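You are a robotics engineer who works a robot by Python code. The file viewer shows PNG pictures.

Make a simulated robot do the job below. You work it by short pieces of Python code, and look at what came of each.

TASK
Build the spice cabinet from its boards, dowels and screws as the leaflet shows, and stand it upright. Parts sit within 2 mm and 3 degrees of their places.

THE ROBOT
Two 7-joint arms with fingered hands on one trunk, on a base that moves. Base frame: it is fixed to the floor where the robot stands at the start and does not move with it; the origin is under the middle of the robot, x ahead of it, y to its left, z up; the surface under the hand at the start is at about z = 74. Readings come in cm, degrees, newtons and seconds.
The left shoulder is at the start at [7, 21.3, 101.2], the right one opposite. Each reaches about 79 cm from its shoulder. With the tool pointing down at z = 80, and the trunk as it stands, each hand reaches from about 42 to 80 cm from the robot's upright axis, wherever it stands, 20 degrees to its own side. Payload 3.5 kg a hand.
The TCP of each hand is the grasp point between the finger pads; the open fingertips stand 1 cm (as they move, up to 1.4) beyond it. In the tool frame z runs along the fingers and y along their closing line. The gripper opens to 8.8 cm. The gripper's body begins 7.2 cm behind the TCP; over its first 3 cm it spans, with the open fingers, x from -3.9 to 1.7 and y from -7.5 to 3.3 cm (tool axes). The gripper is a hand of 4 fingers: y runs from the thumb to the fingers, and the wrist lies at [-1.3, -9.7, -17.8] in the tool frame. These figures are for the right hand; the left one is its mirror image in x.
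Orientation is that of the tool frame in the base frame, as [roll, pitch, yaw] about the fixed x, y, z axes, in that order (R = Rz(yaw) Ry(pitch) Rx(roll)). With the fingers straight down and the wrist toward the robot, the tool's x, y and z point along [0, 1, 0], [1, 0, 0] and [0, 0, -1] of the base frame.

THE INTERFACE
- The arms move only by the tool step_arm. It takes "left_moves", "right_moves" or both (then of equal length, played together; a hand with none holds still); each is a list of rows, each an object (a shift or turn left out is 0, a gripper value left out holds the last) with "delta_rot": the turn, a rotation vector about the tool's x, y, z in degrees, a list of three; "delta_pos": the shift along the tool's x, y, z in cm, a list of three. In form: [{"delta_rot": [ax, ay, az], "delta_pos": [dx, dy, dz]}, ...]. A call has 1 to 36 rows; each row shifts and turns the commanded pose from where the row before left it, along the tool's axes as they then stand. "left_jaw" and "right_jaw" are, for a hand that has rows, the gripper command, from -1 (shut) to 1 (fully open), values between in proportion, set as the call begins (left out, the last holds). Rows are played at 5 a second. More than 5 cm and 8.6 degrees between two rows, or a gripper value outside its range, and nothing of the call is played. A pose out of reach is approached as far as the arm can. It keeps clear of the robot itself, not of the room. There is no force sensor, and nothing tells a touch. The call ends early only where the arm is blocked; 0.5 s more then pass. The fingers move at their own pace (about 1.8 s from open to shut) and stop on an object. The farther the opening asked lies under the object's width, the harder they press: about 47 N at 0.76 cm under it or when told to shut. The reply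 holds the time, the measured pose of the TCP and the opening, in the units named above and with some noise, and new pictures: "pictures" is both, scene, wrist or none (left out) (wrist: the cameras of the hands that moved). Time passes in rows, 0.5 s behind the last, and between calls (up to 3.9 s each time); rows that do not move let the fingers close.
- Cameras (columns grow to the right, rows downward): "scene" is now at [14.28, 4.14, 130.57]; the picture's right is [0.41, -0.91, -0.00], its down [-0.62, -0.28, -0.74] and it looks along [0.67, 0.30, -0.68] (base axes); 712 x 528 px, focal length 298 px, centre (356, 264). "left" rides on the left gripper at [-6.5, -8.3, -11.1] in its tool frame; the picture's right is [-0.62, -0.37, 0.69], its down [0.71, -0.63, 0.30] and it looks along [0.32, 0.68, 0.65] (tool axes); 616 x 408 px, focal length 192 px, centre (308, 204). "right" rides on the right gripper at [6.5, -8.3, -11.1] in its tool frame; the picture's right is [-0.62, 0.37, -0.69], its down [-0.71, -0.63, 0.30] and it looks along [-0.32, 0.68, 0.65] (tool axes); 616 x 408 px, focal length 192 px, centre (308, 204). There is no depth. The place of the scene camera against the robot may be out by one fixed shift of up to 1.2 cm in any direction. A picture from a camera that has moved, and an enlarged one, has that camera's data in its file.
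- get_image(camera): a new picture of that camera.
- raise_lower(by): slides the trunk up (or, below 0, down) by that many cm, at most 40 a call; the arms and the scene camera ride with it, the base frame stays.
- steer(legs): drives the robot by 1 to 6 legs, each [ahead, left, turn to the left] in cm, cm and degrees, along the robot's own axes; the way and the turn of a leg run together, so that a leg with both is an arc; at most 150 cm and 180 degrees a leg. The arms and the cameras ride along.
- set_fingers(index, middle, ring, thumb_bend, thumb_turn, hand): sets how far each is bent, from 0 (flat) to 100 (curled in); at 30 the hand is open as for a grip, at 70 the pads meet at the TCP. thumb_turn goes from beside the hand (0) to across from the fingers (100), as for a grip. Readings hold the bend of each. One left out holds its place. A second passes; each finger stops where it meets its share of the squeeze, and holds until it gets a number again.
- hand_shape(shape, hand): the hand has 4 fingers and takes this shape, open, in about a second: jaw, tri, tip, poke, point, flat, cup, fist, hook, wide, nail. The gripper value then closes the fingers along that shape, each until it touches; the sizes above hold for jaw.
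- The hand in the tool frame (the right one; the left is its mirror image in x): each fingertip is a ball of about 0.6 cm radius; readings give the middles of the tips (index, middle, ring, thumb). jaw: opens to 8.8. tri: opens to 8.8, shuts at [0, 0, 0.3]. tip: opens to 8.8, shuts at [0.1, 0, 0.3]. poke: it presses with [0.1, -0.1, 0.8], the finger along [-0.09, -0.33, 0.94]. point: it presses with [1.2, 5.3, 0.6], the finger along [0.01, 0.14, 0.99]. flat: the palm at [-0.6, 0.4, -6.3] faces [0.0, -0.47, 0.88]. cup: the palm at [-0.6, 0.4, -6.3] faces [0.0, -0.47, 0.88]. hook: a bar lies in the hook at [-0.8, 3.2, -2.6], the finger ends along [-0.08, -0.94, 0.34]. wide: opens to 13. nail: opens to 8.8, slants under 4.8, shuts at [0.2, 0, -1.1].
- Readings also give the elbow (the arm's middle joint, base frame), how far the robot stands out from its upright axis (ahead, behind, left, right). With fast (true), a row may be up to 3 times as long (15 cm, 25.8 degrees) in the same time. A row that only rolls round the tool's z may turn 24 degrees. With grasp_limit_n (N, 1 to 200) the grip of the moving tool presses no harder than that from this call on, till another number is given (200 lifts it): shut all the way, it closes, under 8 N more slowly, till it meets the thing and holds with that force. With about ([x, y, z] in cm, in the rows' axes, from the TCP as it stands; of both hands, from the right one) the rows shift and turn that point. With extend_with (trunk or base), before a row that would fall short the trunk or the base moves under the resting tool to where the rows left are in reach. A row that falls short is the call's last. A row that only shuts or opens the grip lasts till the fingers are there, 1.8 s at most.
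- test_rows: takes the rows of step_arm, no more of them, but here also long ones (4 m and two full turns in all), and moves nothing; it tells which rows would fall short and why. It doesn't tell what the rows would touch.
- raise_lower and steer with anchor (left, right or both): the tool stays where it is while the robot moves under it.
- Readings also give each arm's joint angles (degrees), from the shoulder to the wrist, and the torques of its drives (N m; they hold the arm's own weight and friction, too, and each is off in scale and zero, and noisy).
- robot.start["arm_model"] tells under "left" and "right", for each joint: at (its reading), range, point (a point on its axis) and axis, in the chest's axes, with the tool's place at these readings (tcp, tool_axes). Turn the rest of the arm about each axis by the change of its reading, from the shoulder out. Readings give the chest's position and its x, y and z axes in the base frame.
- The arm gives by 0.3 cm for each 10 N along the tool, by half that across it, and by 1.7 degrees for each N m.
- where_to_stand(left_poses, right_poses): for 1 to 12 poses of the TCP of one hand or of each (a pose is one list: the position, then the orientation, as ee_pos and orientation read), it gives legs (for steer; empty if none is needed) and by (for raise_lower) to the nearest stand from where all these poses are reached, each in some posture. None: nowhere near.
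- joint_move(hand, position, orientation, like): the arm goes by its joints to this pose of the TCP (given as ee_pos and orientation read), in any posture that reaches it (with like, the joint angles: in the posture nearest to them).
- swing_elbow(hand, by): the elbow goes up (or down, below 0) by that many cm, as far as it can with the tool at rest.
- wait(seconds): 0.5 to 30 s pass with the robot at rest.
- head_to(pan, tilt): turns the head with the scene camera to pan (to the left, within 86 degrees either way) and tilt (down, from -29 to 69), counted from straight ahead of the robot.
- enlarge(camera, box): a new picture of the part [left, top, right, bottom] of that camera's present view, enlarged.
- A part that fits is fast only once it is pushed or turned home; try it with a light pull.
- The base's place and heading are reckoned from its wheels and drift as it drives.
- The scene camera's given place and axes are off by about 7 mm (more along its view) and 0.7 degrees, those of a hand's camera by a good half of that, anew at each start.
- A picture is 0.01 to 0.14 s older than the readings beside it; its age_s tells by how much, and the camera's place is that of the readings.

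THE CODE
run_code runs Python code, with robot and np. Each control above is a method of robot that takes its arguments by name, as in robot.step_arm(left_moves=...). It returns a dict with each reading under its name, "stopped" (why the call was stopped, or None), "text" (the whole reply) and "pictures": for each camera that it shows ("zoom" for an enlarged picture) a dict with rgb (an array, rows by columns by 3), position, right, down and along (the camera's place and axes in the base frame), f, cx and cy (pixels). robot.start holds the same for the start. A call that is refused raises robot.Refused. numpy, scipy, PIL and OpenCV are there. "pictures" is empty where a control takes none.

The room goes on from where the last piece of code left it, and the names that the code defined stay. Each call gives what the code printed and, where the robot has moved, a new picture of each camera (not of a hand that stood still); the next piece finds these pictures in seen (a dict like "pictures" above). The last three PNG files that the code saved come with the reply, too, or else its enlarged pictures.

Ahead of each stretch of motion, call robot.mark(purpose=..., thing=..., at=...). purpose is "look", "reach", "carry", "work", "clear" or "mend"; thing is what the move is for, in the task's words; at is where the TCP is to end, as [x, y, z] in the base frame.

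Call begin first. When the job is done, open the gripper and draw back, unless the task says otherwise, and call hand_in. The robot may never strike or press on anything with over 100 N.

Request:
begin()

```text
The code runs in /workdir/runs/start0.
time_s: 0.0
left_ee_pos: [41.7, 32.28, 103.98]
left_orientation: [179.9, 0.1, 90.0]
left_opening: 8.74
left_shape: jaw
left_bend: [30.0, 30.0, 30.0, 30.0, 97.0]
left_fingertips: [[-0.49, 4.95, 0.18], [0.93, 4.94, 0.27], [2.32, 5.02, 0.0], [-0.03, -5.0, 0.08]]
left_joint angles: [169.9, -17.7, -54.5, 117.9, -53.5, -26.8, -6.1]
left_joint torques: [6.34, -1.96, -2.48, -4.98, -0.14, 0.37, 0.09]
left_elbow: [13.68, 14.69, 129.16]
right_ee_pos: [56.2, -1.26, 103.92]
right_orientation: [-179.9, 0.1, 90.0]
right_opening: 8.74
right_shape: jaw
right_bend: [30.0, 30.0, 30.0, 30.0, 97.0]
right_fingertips: [[0.52, 4.82, 0.18], [-0.96, 4.99, 0.26], [-2.29, 5.02, -0.01], [-0.03, -4.96, 0.06]]
right_joint angles: [147.3, -1.7, 51.3, 75.1, 56.2, -29.1, -11.4]
right_joint torques: [11.6, 3.54, 1.95, -3.88, -0.1, 0.36, 0.26]
right_elbow: [24.47, -18.36, 124.91]
trunk travel left (down, up): [-57.5, 26.5]
robot x, y, heading: [-0.09, 0.48, 0.3]
stands out: [62.6, 26.5, 37.5, 27.6]
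chest position: [0.27, 0.05, 101.14]
chest axes: [[1.0, 0.0, -0.0026], [0.0, 1.0, -0.0007], [0.0026, 0.0007, 1.0]]
head pan, tilt: [24.4, 42.4]
at 0 s; pictures: scene, right, left
```

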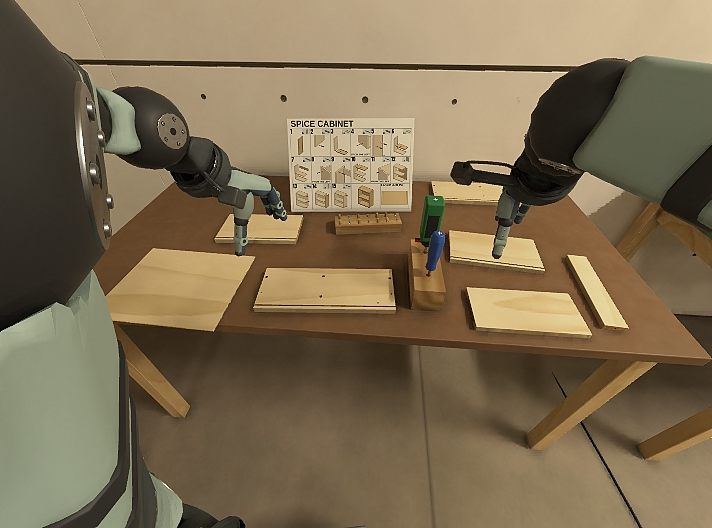

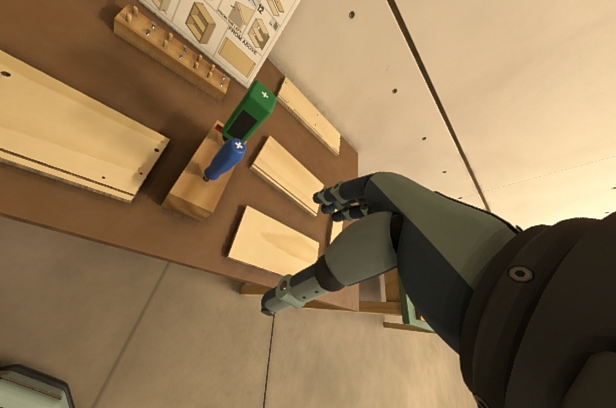

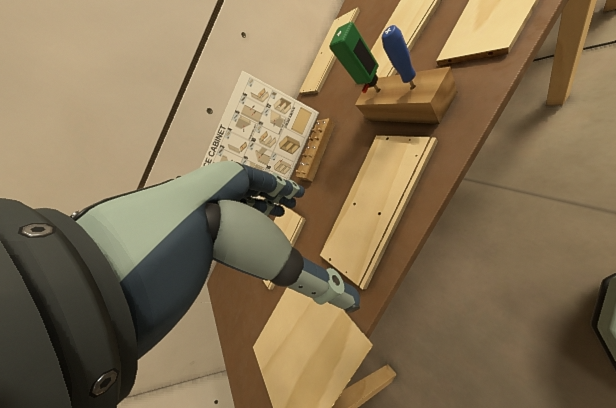

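```python
from PIL import Image
import json
print(robot.start.keys())
print(robot.start['arm_model'])
r=robot.enlarge(camera='scene', box=[280,112,424,218])
print(r['text'])
z=r['pictures']['zoom']
print({k:(v if k!='rgb' else v.shape) for k,v in z.items()})
Image.fromarray(z['rgb']).save('leaf.png')
```

```text
dict_keys(['stopped', 'text', 'time_s', 'left_ee_pos', 'left_orientation', 'left_opening', 'left_shape', 'left_bend', 'left_fingertips', 'left_joint angles', 'left_joint torques', 'left_elbow', 'right_ee_pos', 'right_orientation', 'right_opening', 'right_shape', 'right_bend', 'right_fingertips', 'right_joint angles', 'right_joint torques', 'right_elbow', 'trunk travel left (down, up)', 'robot x, y, heading', 'stands out', 'chest position', 'chest axes', 'head pan, tilt', 'pictures', 'arm_model'])
{'left': {'at': [169.86, -17.68, -54.51, 117.87, -53.53, -26.81, -6.08], 'range': [[-66.0, 170.0], [-23.0, 147.0], [-147.0, 147.0], [2.0, 144.0], [-84.0, 84.0], [-115.0, 115.0], [-172.0, 172.0]], 'point': [[6.74, 14.47, 0.04], [6.74, 21.22, 0.05], [8.2, 18.53, 8.35], [13.4, 14.48, 28.15], [24.98, 33.1, 23.82], [31.47, 33.45, 20.65], [34.8, 33.45, 16.27]], 'axis': [[0.0, -1.0, -0.0007], [-0.9848, -0.0001, 0.1736], [-0.1654, 0.3043, -0.9381], [-0.7712, 0.553, 0.3153], [0.4335, 0.0936, 0.8963], [0.0837, -0.9945, 0.0634], [-0.6052, -0.0002, 0.796]], 'slides': [False, False, False, False, False, False, False], 'tcp': [41.23, 32.19, 2.91], 'tool_axes': [[0.0006, 1.0, 0.0007], [1.0, -0.0007, 0.0043], [0.0043, 0.0007, -1.0]]}, 'right': {'at': [147.3, -1.65, 51.27, 75.11, 56.18, -29.13, -11.39], 'range': [[-66.0, 170.0], [-23.0, 147.0], [-147.0, 147.0], [2.0, 144.0], [-84.0, 84.0], [-115.0, 115.0], [-172.0, 172.0]], 'point': [[6.74, -14.61, 0.02], [6.74, -21.36, 0.02], [11.5, -21.11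, 7.48], [24.1, -18.27, 23.86], [39.32, -1.9, 23.67], [45.89, -2.6, 20.73], [49.21, -2.59, 16.35]], 'axis': [[0.0, -1.0, -0.0007], [0.8429, 0.0004, -0.5381], [0.5378, 0.0283, 0.8426], [-0.6673, 0.6251, 0.405], [-0.3874, 0.1731, -0.9055], [-0.1572, -0.9802, -0.1202], [0.605, 0.0006, -0.7963]], 'slides': [False, False, False, False, False, False, False], 'tcp': [55.64, -1.32, 2.98], 'tool_axes': [[-0.0001, 1.0, 0.0007], [1.0, 0.0001, 0.0039], [0.0039, 0.0007, -1.0]]}}
4.95 times; it has an f, cx and cy of its own
{'position': array([ 14.28,   4.14, 130.57]), 'right': array([ 4.125e-01, -9.110e-01, -4.000e-04]), 'down': array([-0.6163, -0.2787, -0.7365]), 'along': array([ 0.6708,  0.3041, -0.6764]), 'f': 1474.6, 'cx': 375.8, 'cy': 753.5, 'age_s': 0.017, 'rgb': (528, 712, 3)}
at 0 s; pictures: leaf.png
```

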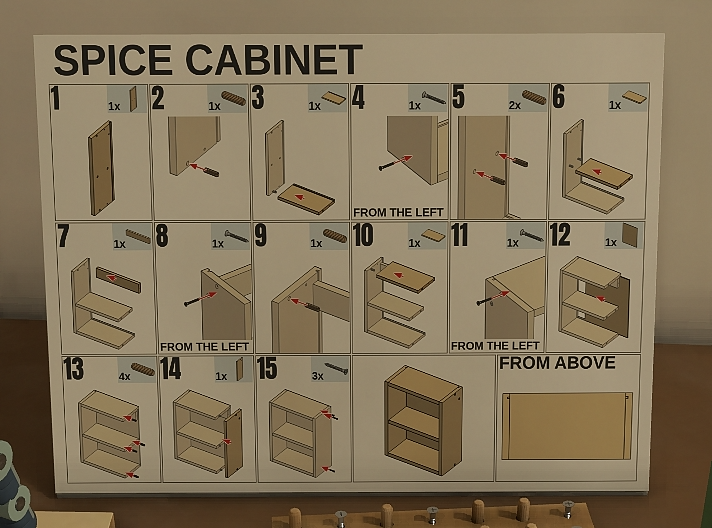

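```python
def zoom(cam,box,name=None,up=1):
    r=robot.enlarge(camera=cam, box=[int(round(b)) for b in box])
    z=r['pictures']['zoom']
    if name:
        im=Image.fromarray(z['rgb'])
        if up!=1: im=im.resize((int(im.width*up),int(im.height*up)),Image.LANCZOS)
        im.save(name)
    return z
def grid(ims,name,cols=2):
    ims=[Image.fromarray(i) if isinstance(i,np.ndarray) else i for i in ims]
    w=max(i.width for i in ims);h=max(i.height for i in ims)
    rows=(len(ims)+cols-1)//cols
    G=Image.new('RGB',(w*cols,h*rows))
    for k,i in enumerate(ims): G.paste(i,((k%cols)*w,(k//cols)*h))
    G.save(name)
zoom('scene',[288,127,352,160],'a.png',2)
zoom('scene',[350,127,414,160],'b.png',2)
zoom('scene',[288,155,352,188],'c.png',2)
```

```text
at 0 s; pictures: a.png, b.png, c.png
```

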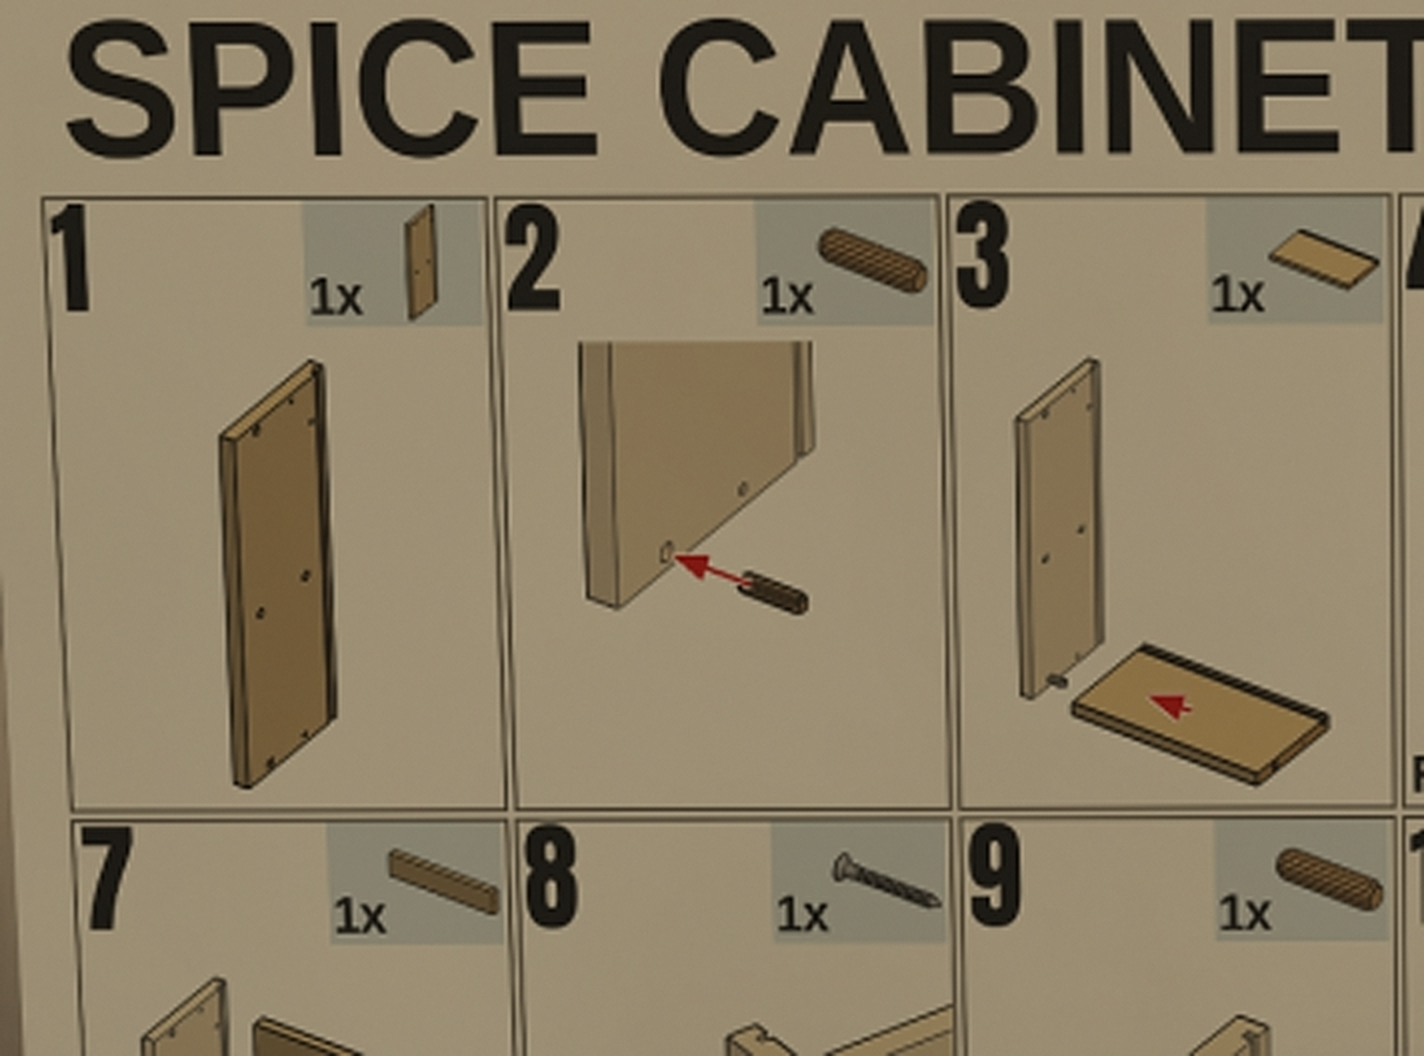

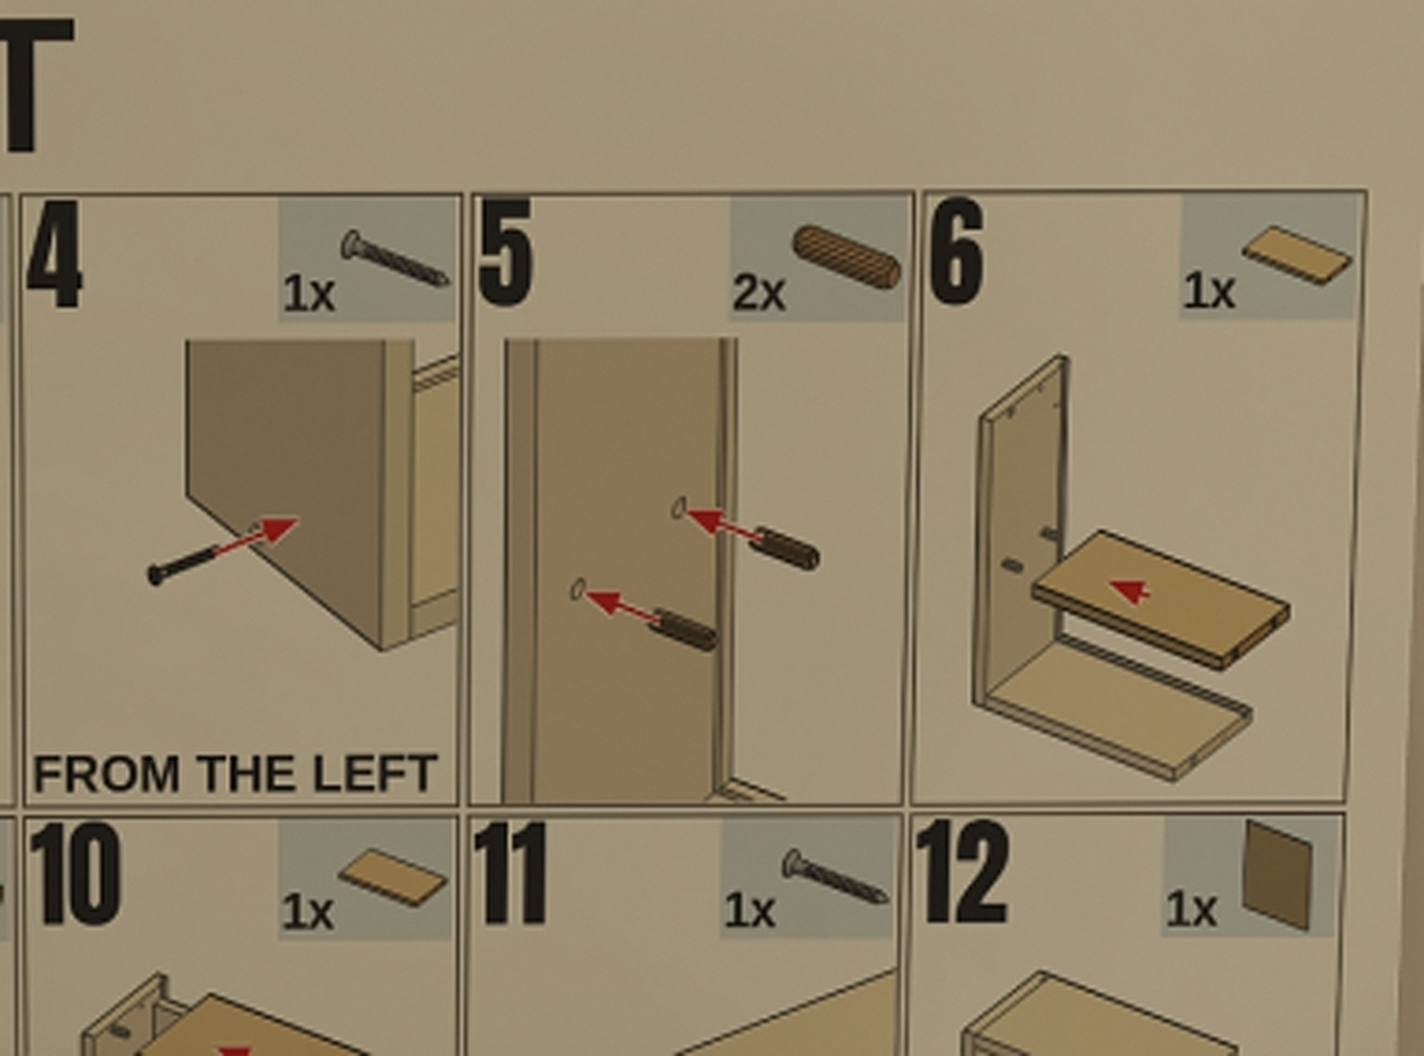

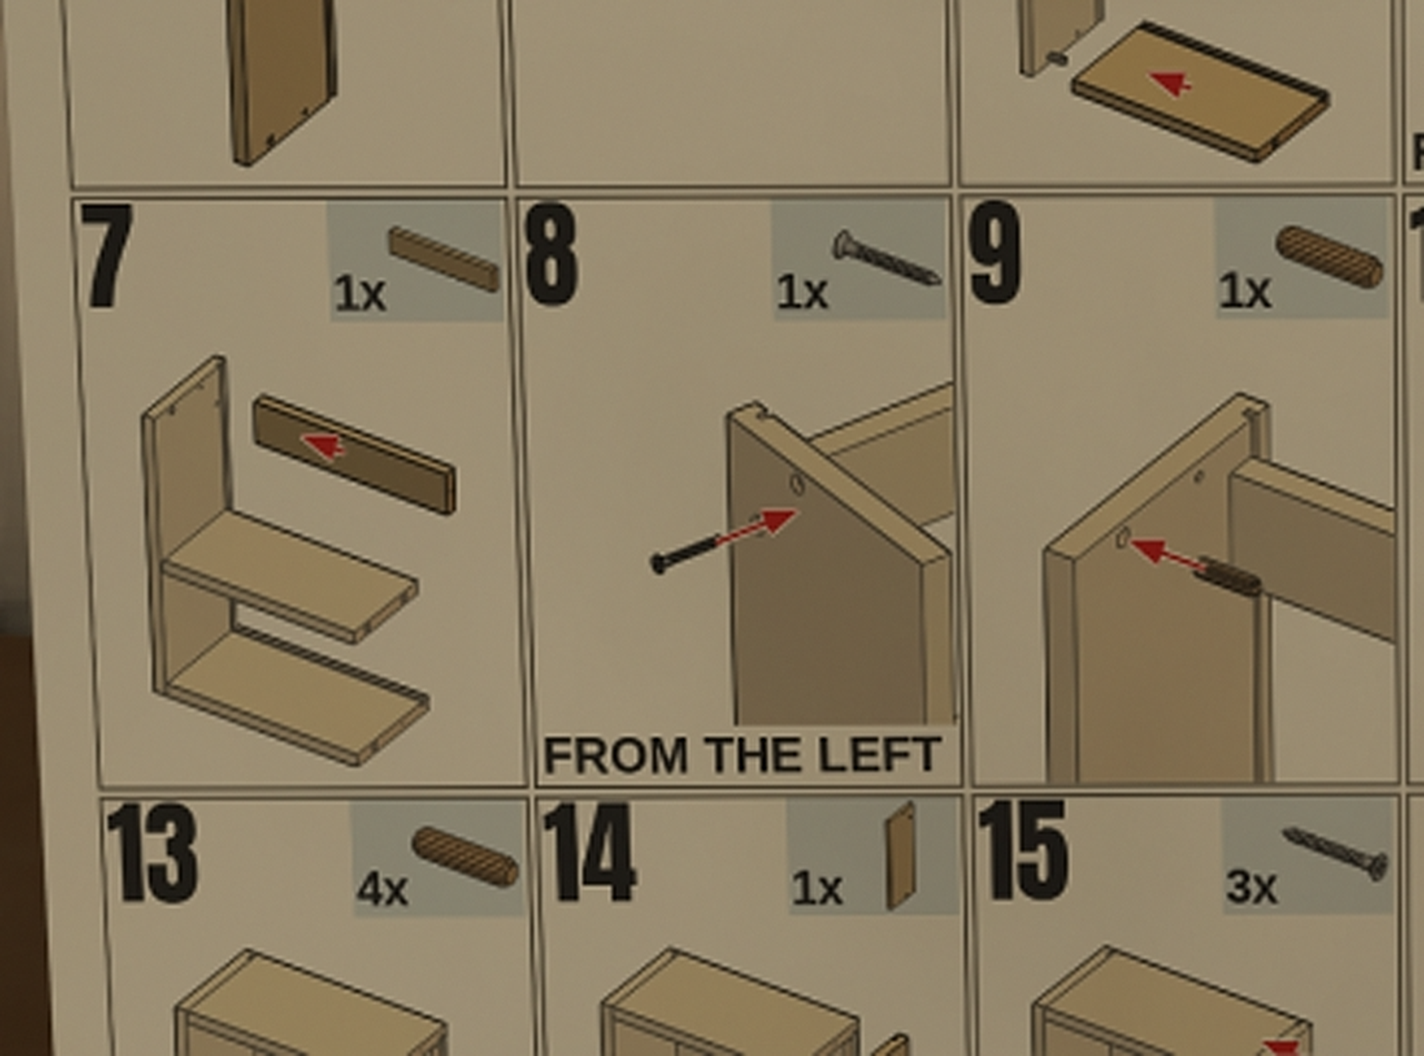

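```python
zoom('scene',[350,155,414,188],'a.png',2)
zoom('scene',[288,181,352,214],'b.png',2)
zoom('scene',[350,181,414,214],'c.png',2)
```

```text
at 0 s; pictures: a.png, b.png, c.png
```

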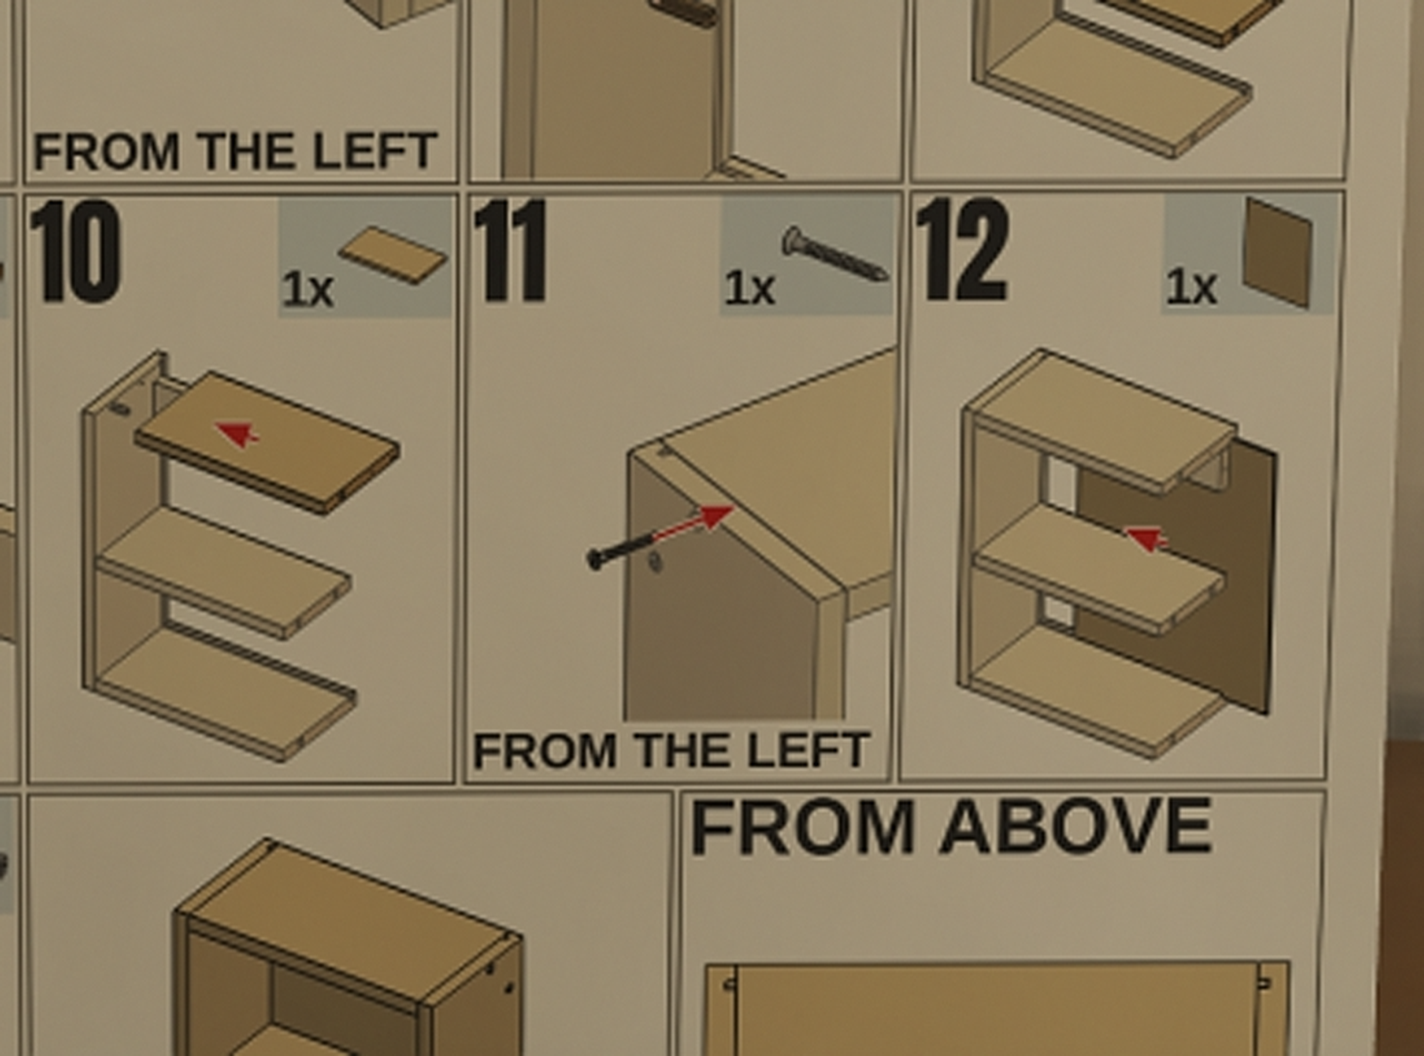

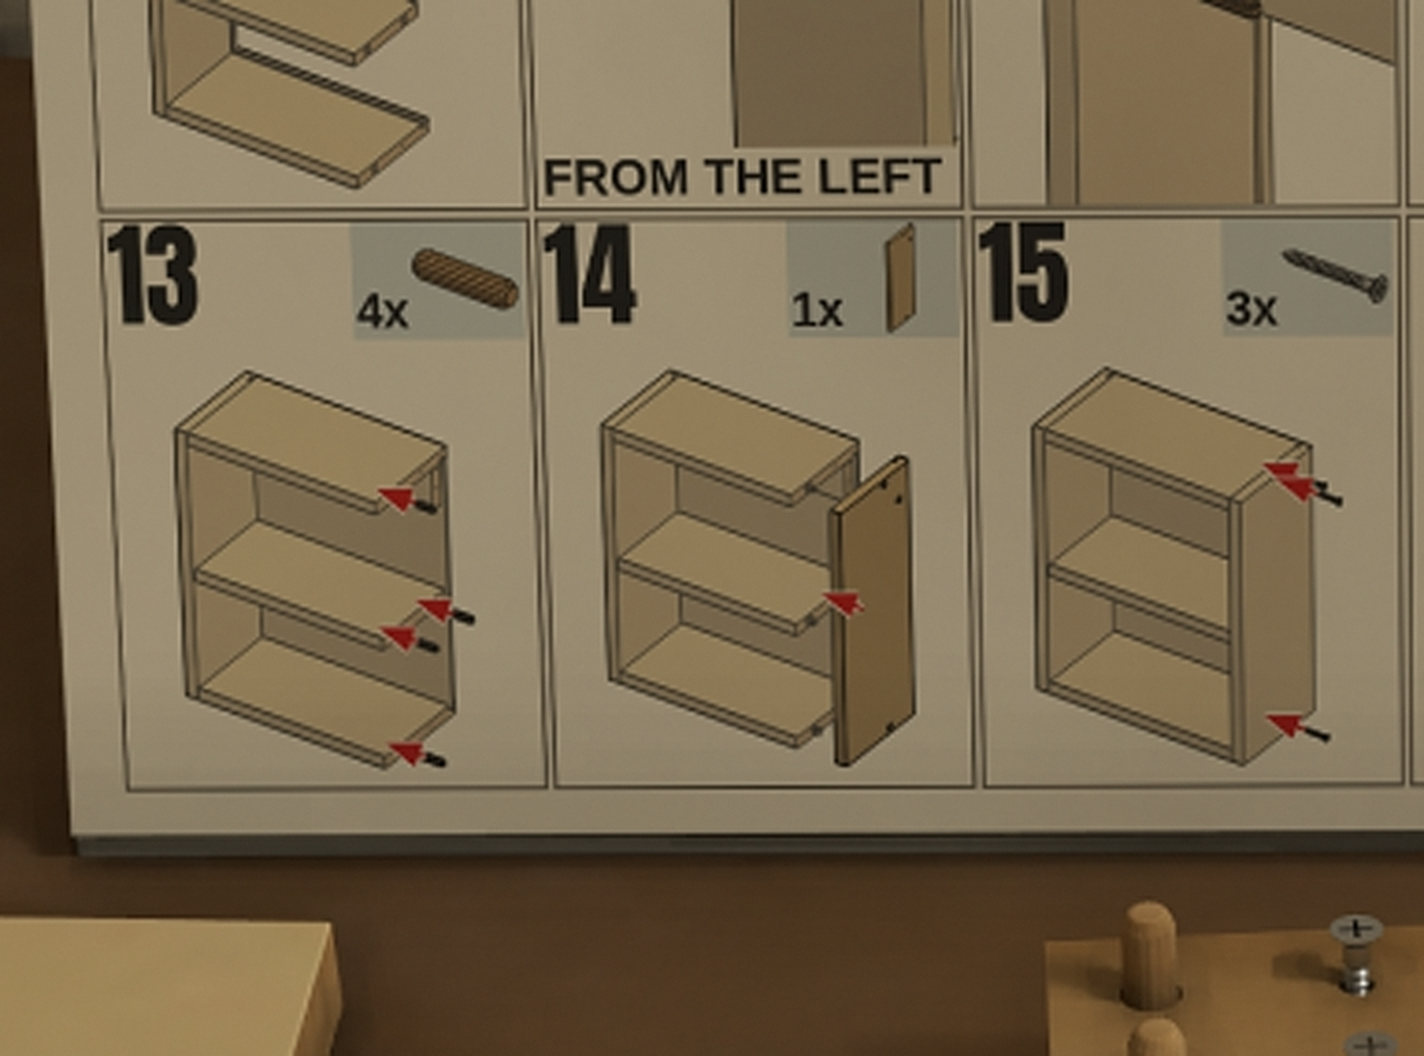

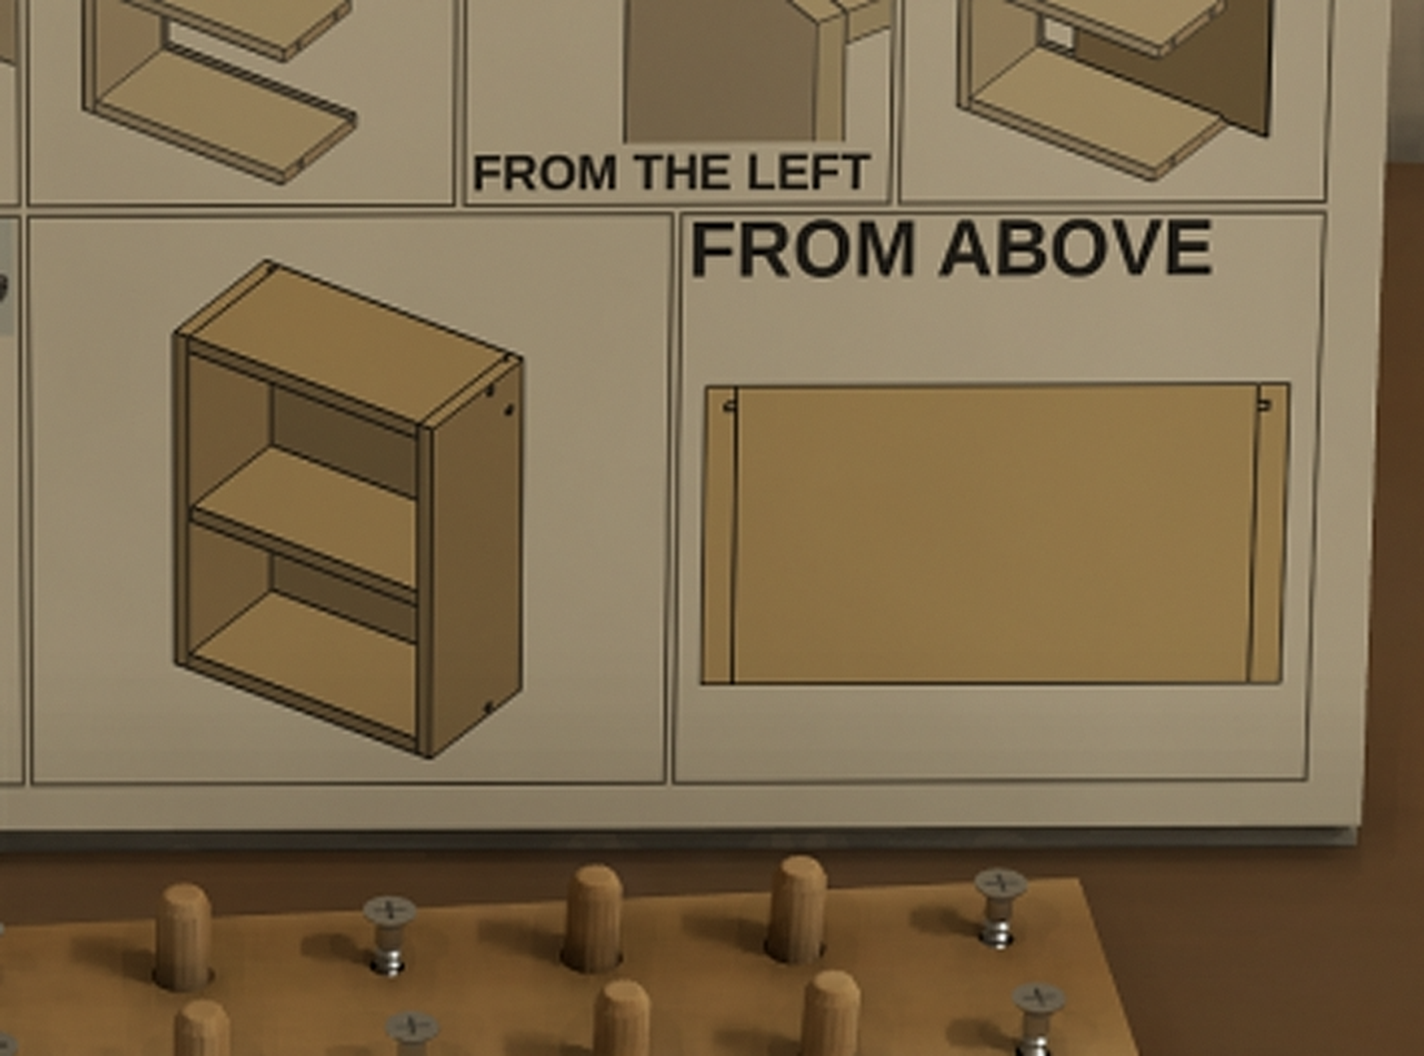

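```python
zoom('scene',[245,230,405,349],'a.png',2)
zoom('scene',[325,185,465,320],'b.png',2)
zoom('scene',[440,210,640,350],'c.png',2)
```

```text
at 0 s; pictures: a.png, b.png, c.png
```

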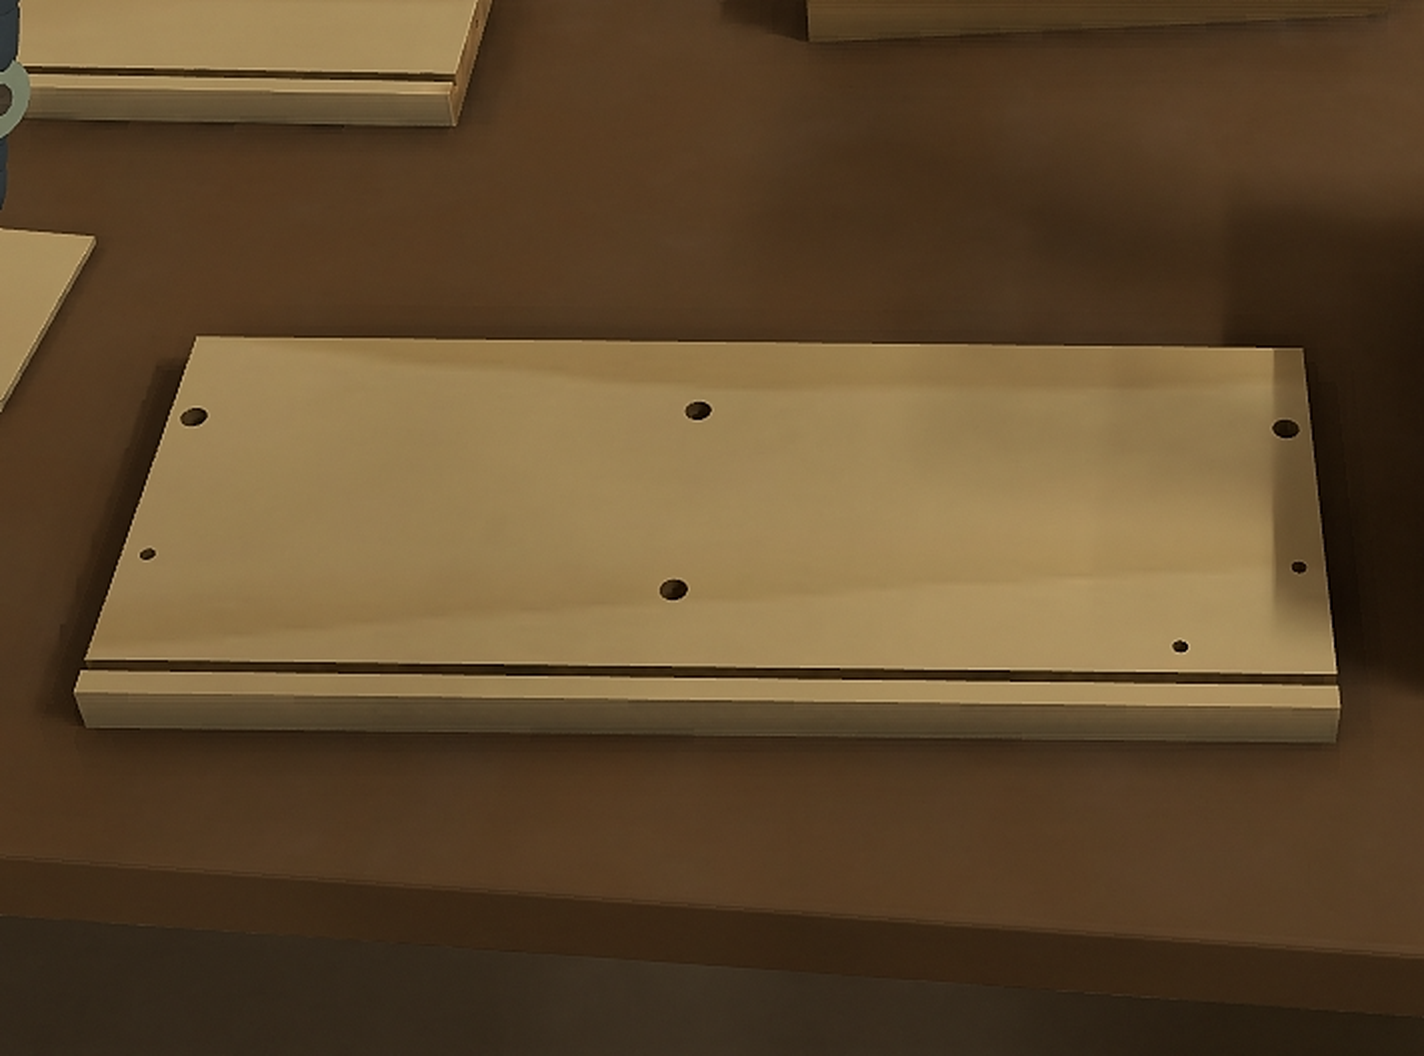

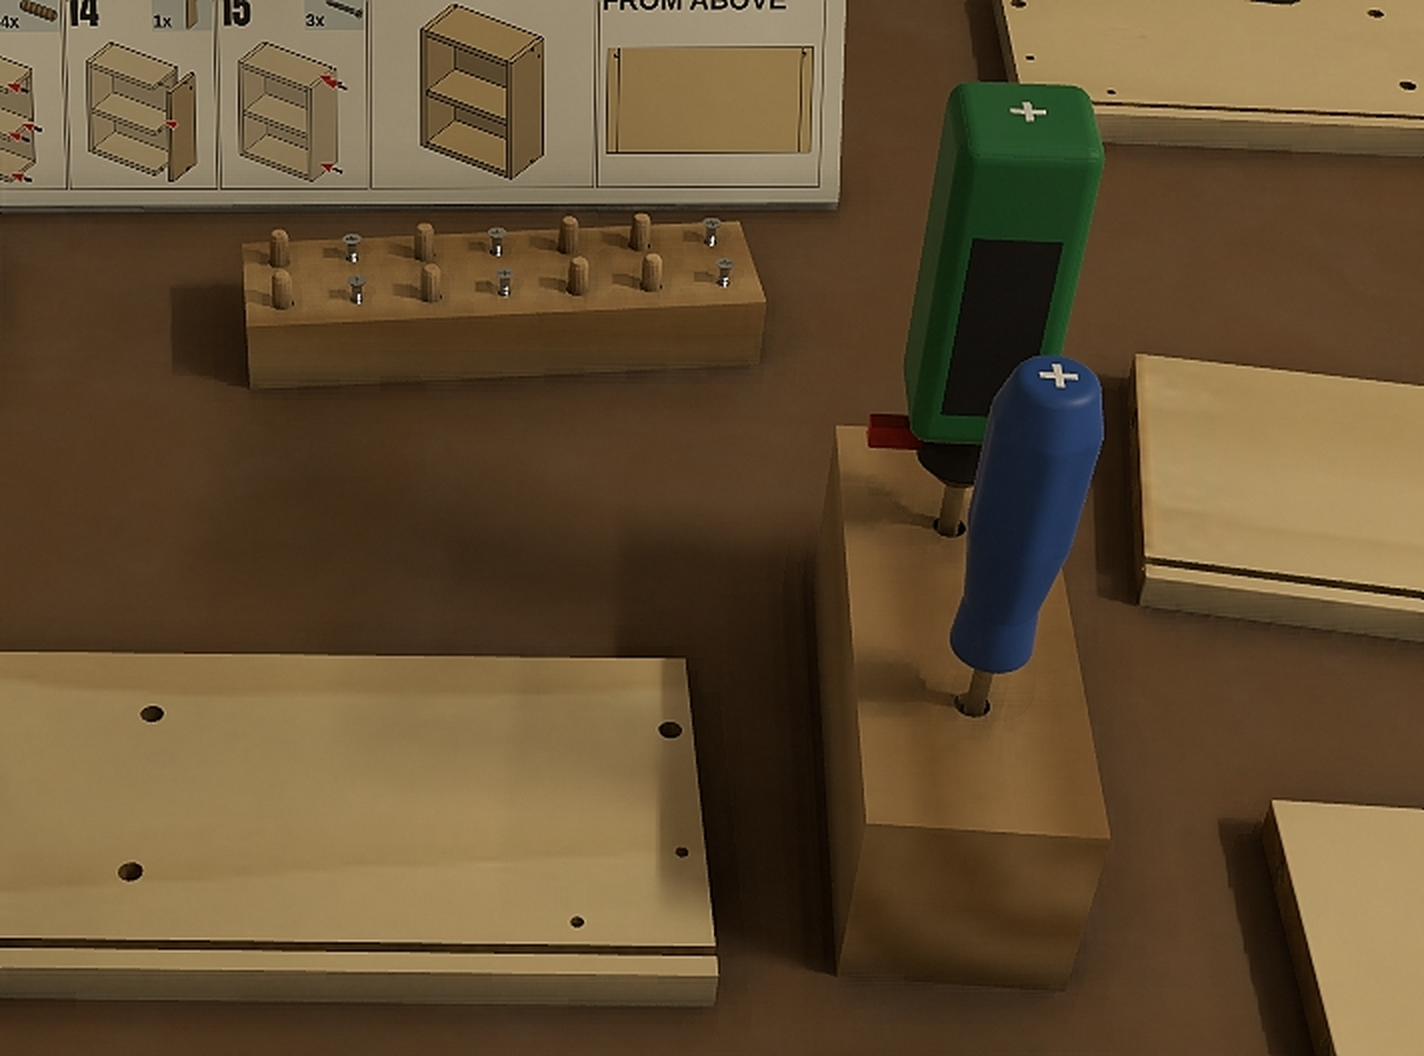

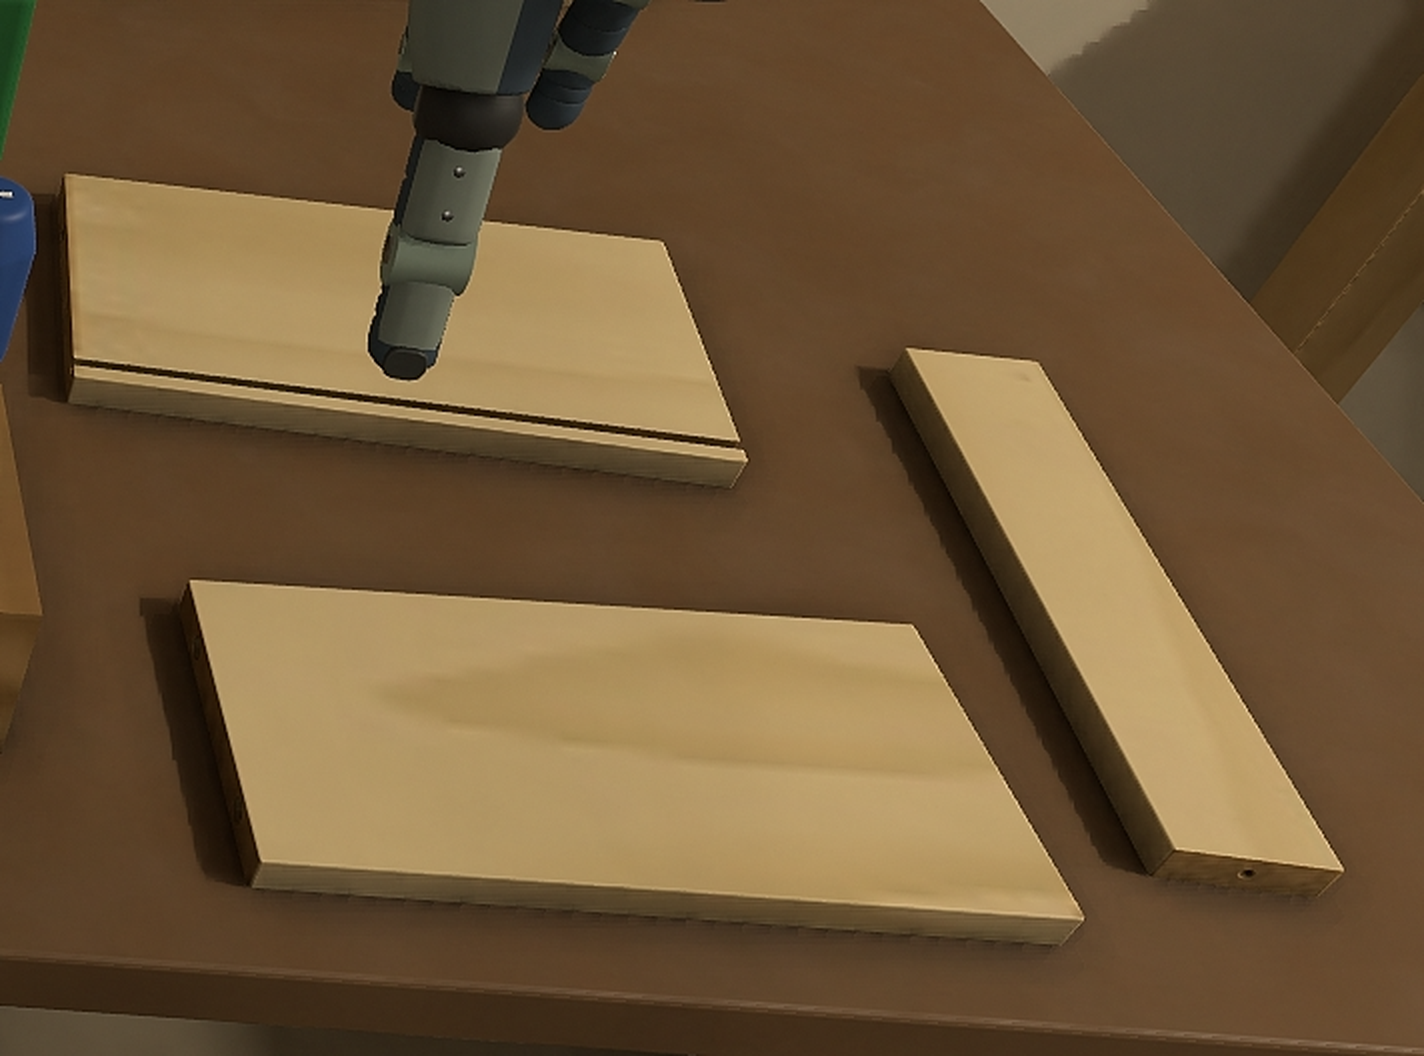

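```python
zoom('scene',[95,200,315,340],'a.png',2)
zoom('scene',[420,160,540,230],'b.png',2)
zoom('scene',[328,195,408,245],'c.png',2)
```

```text
at 0 s; pictures: a.png, b.png, c.png
```

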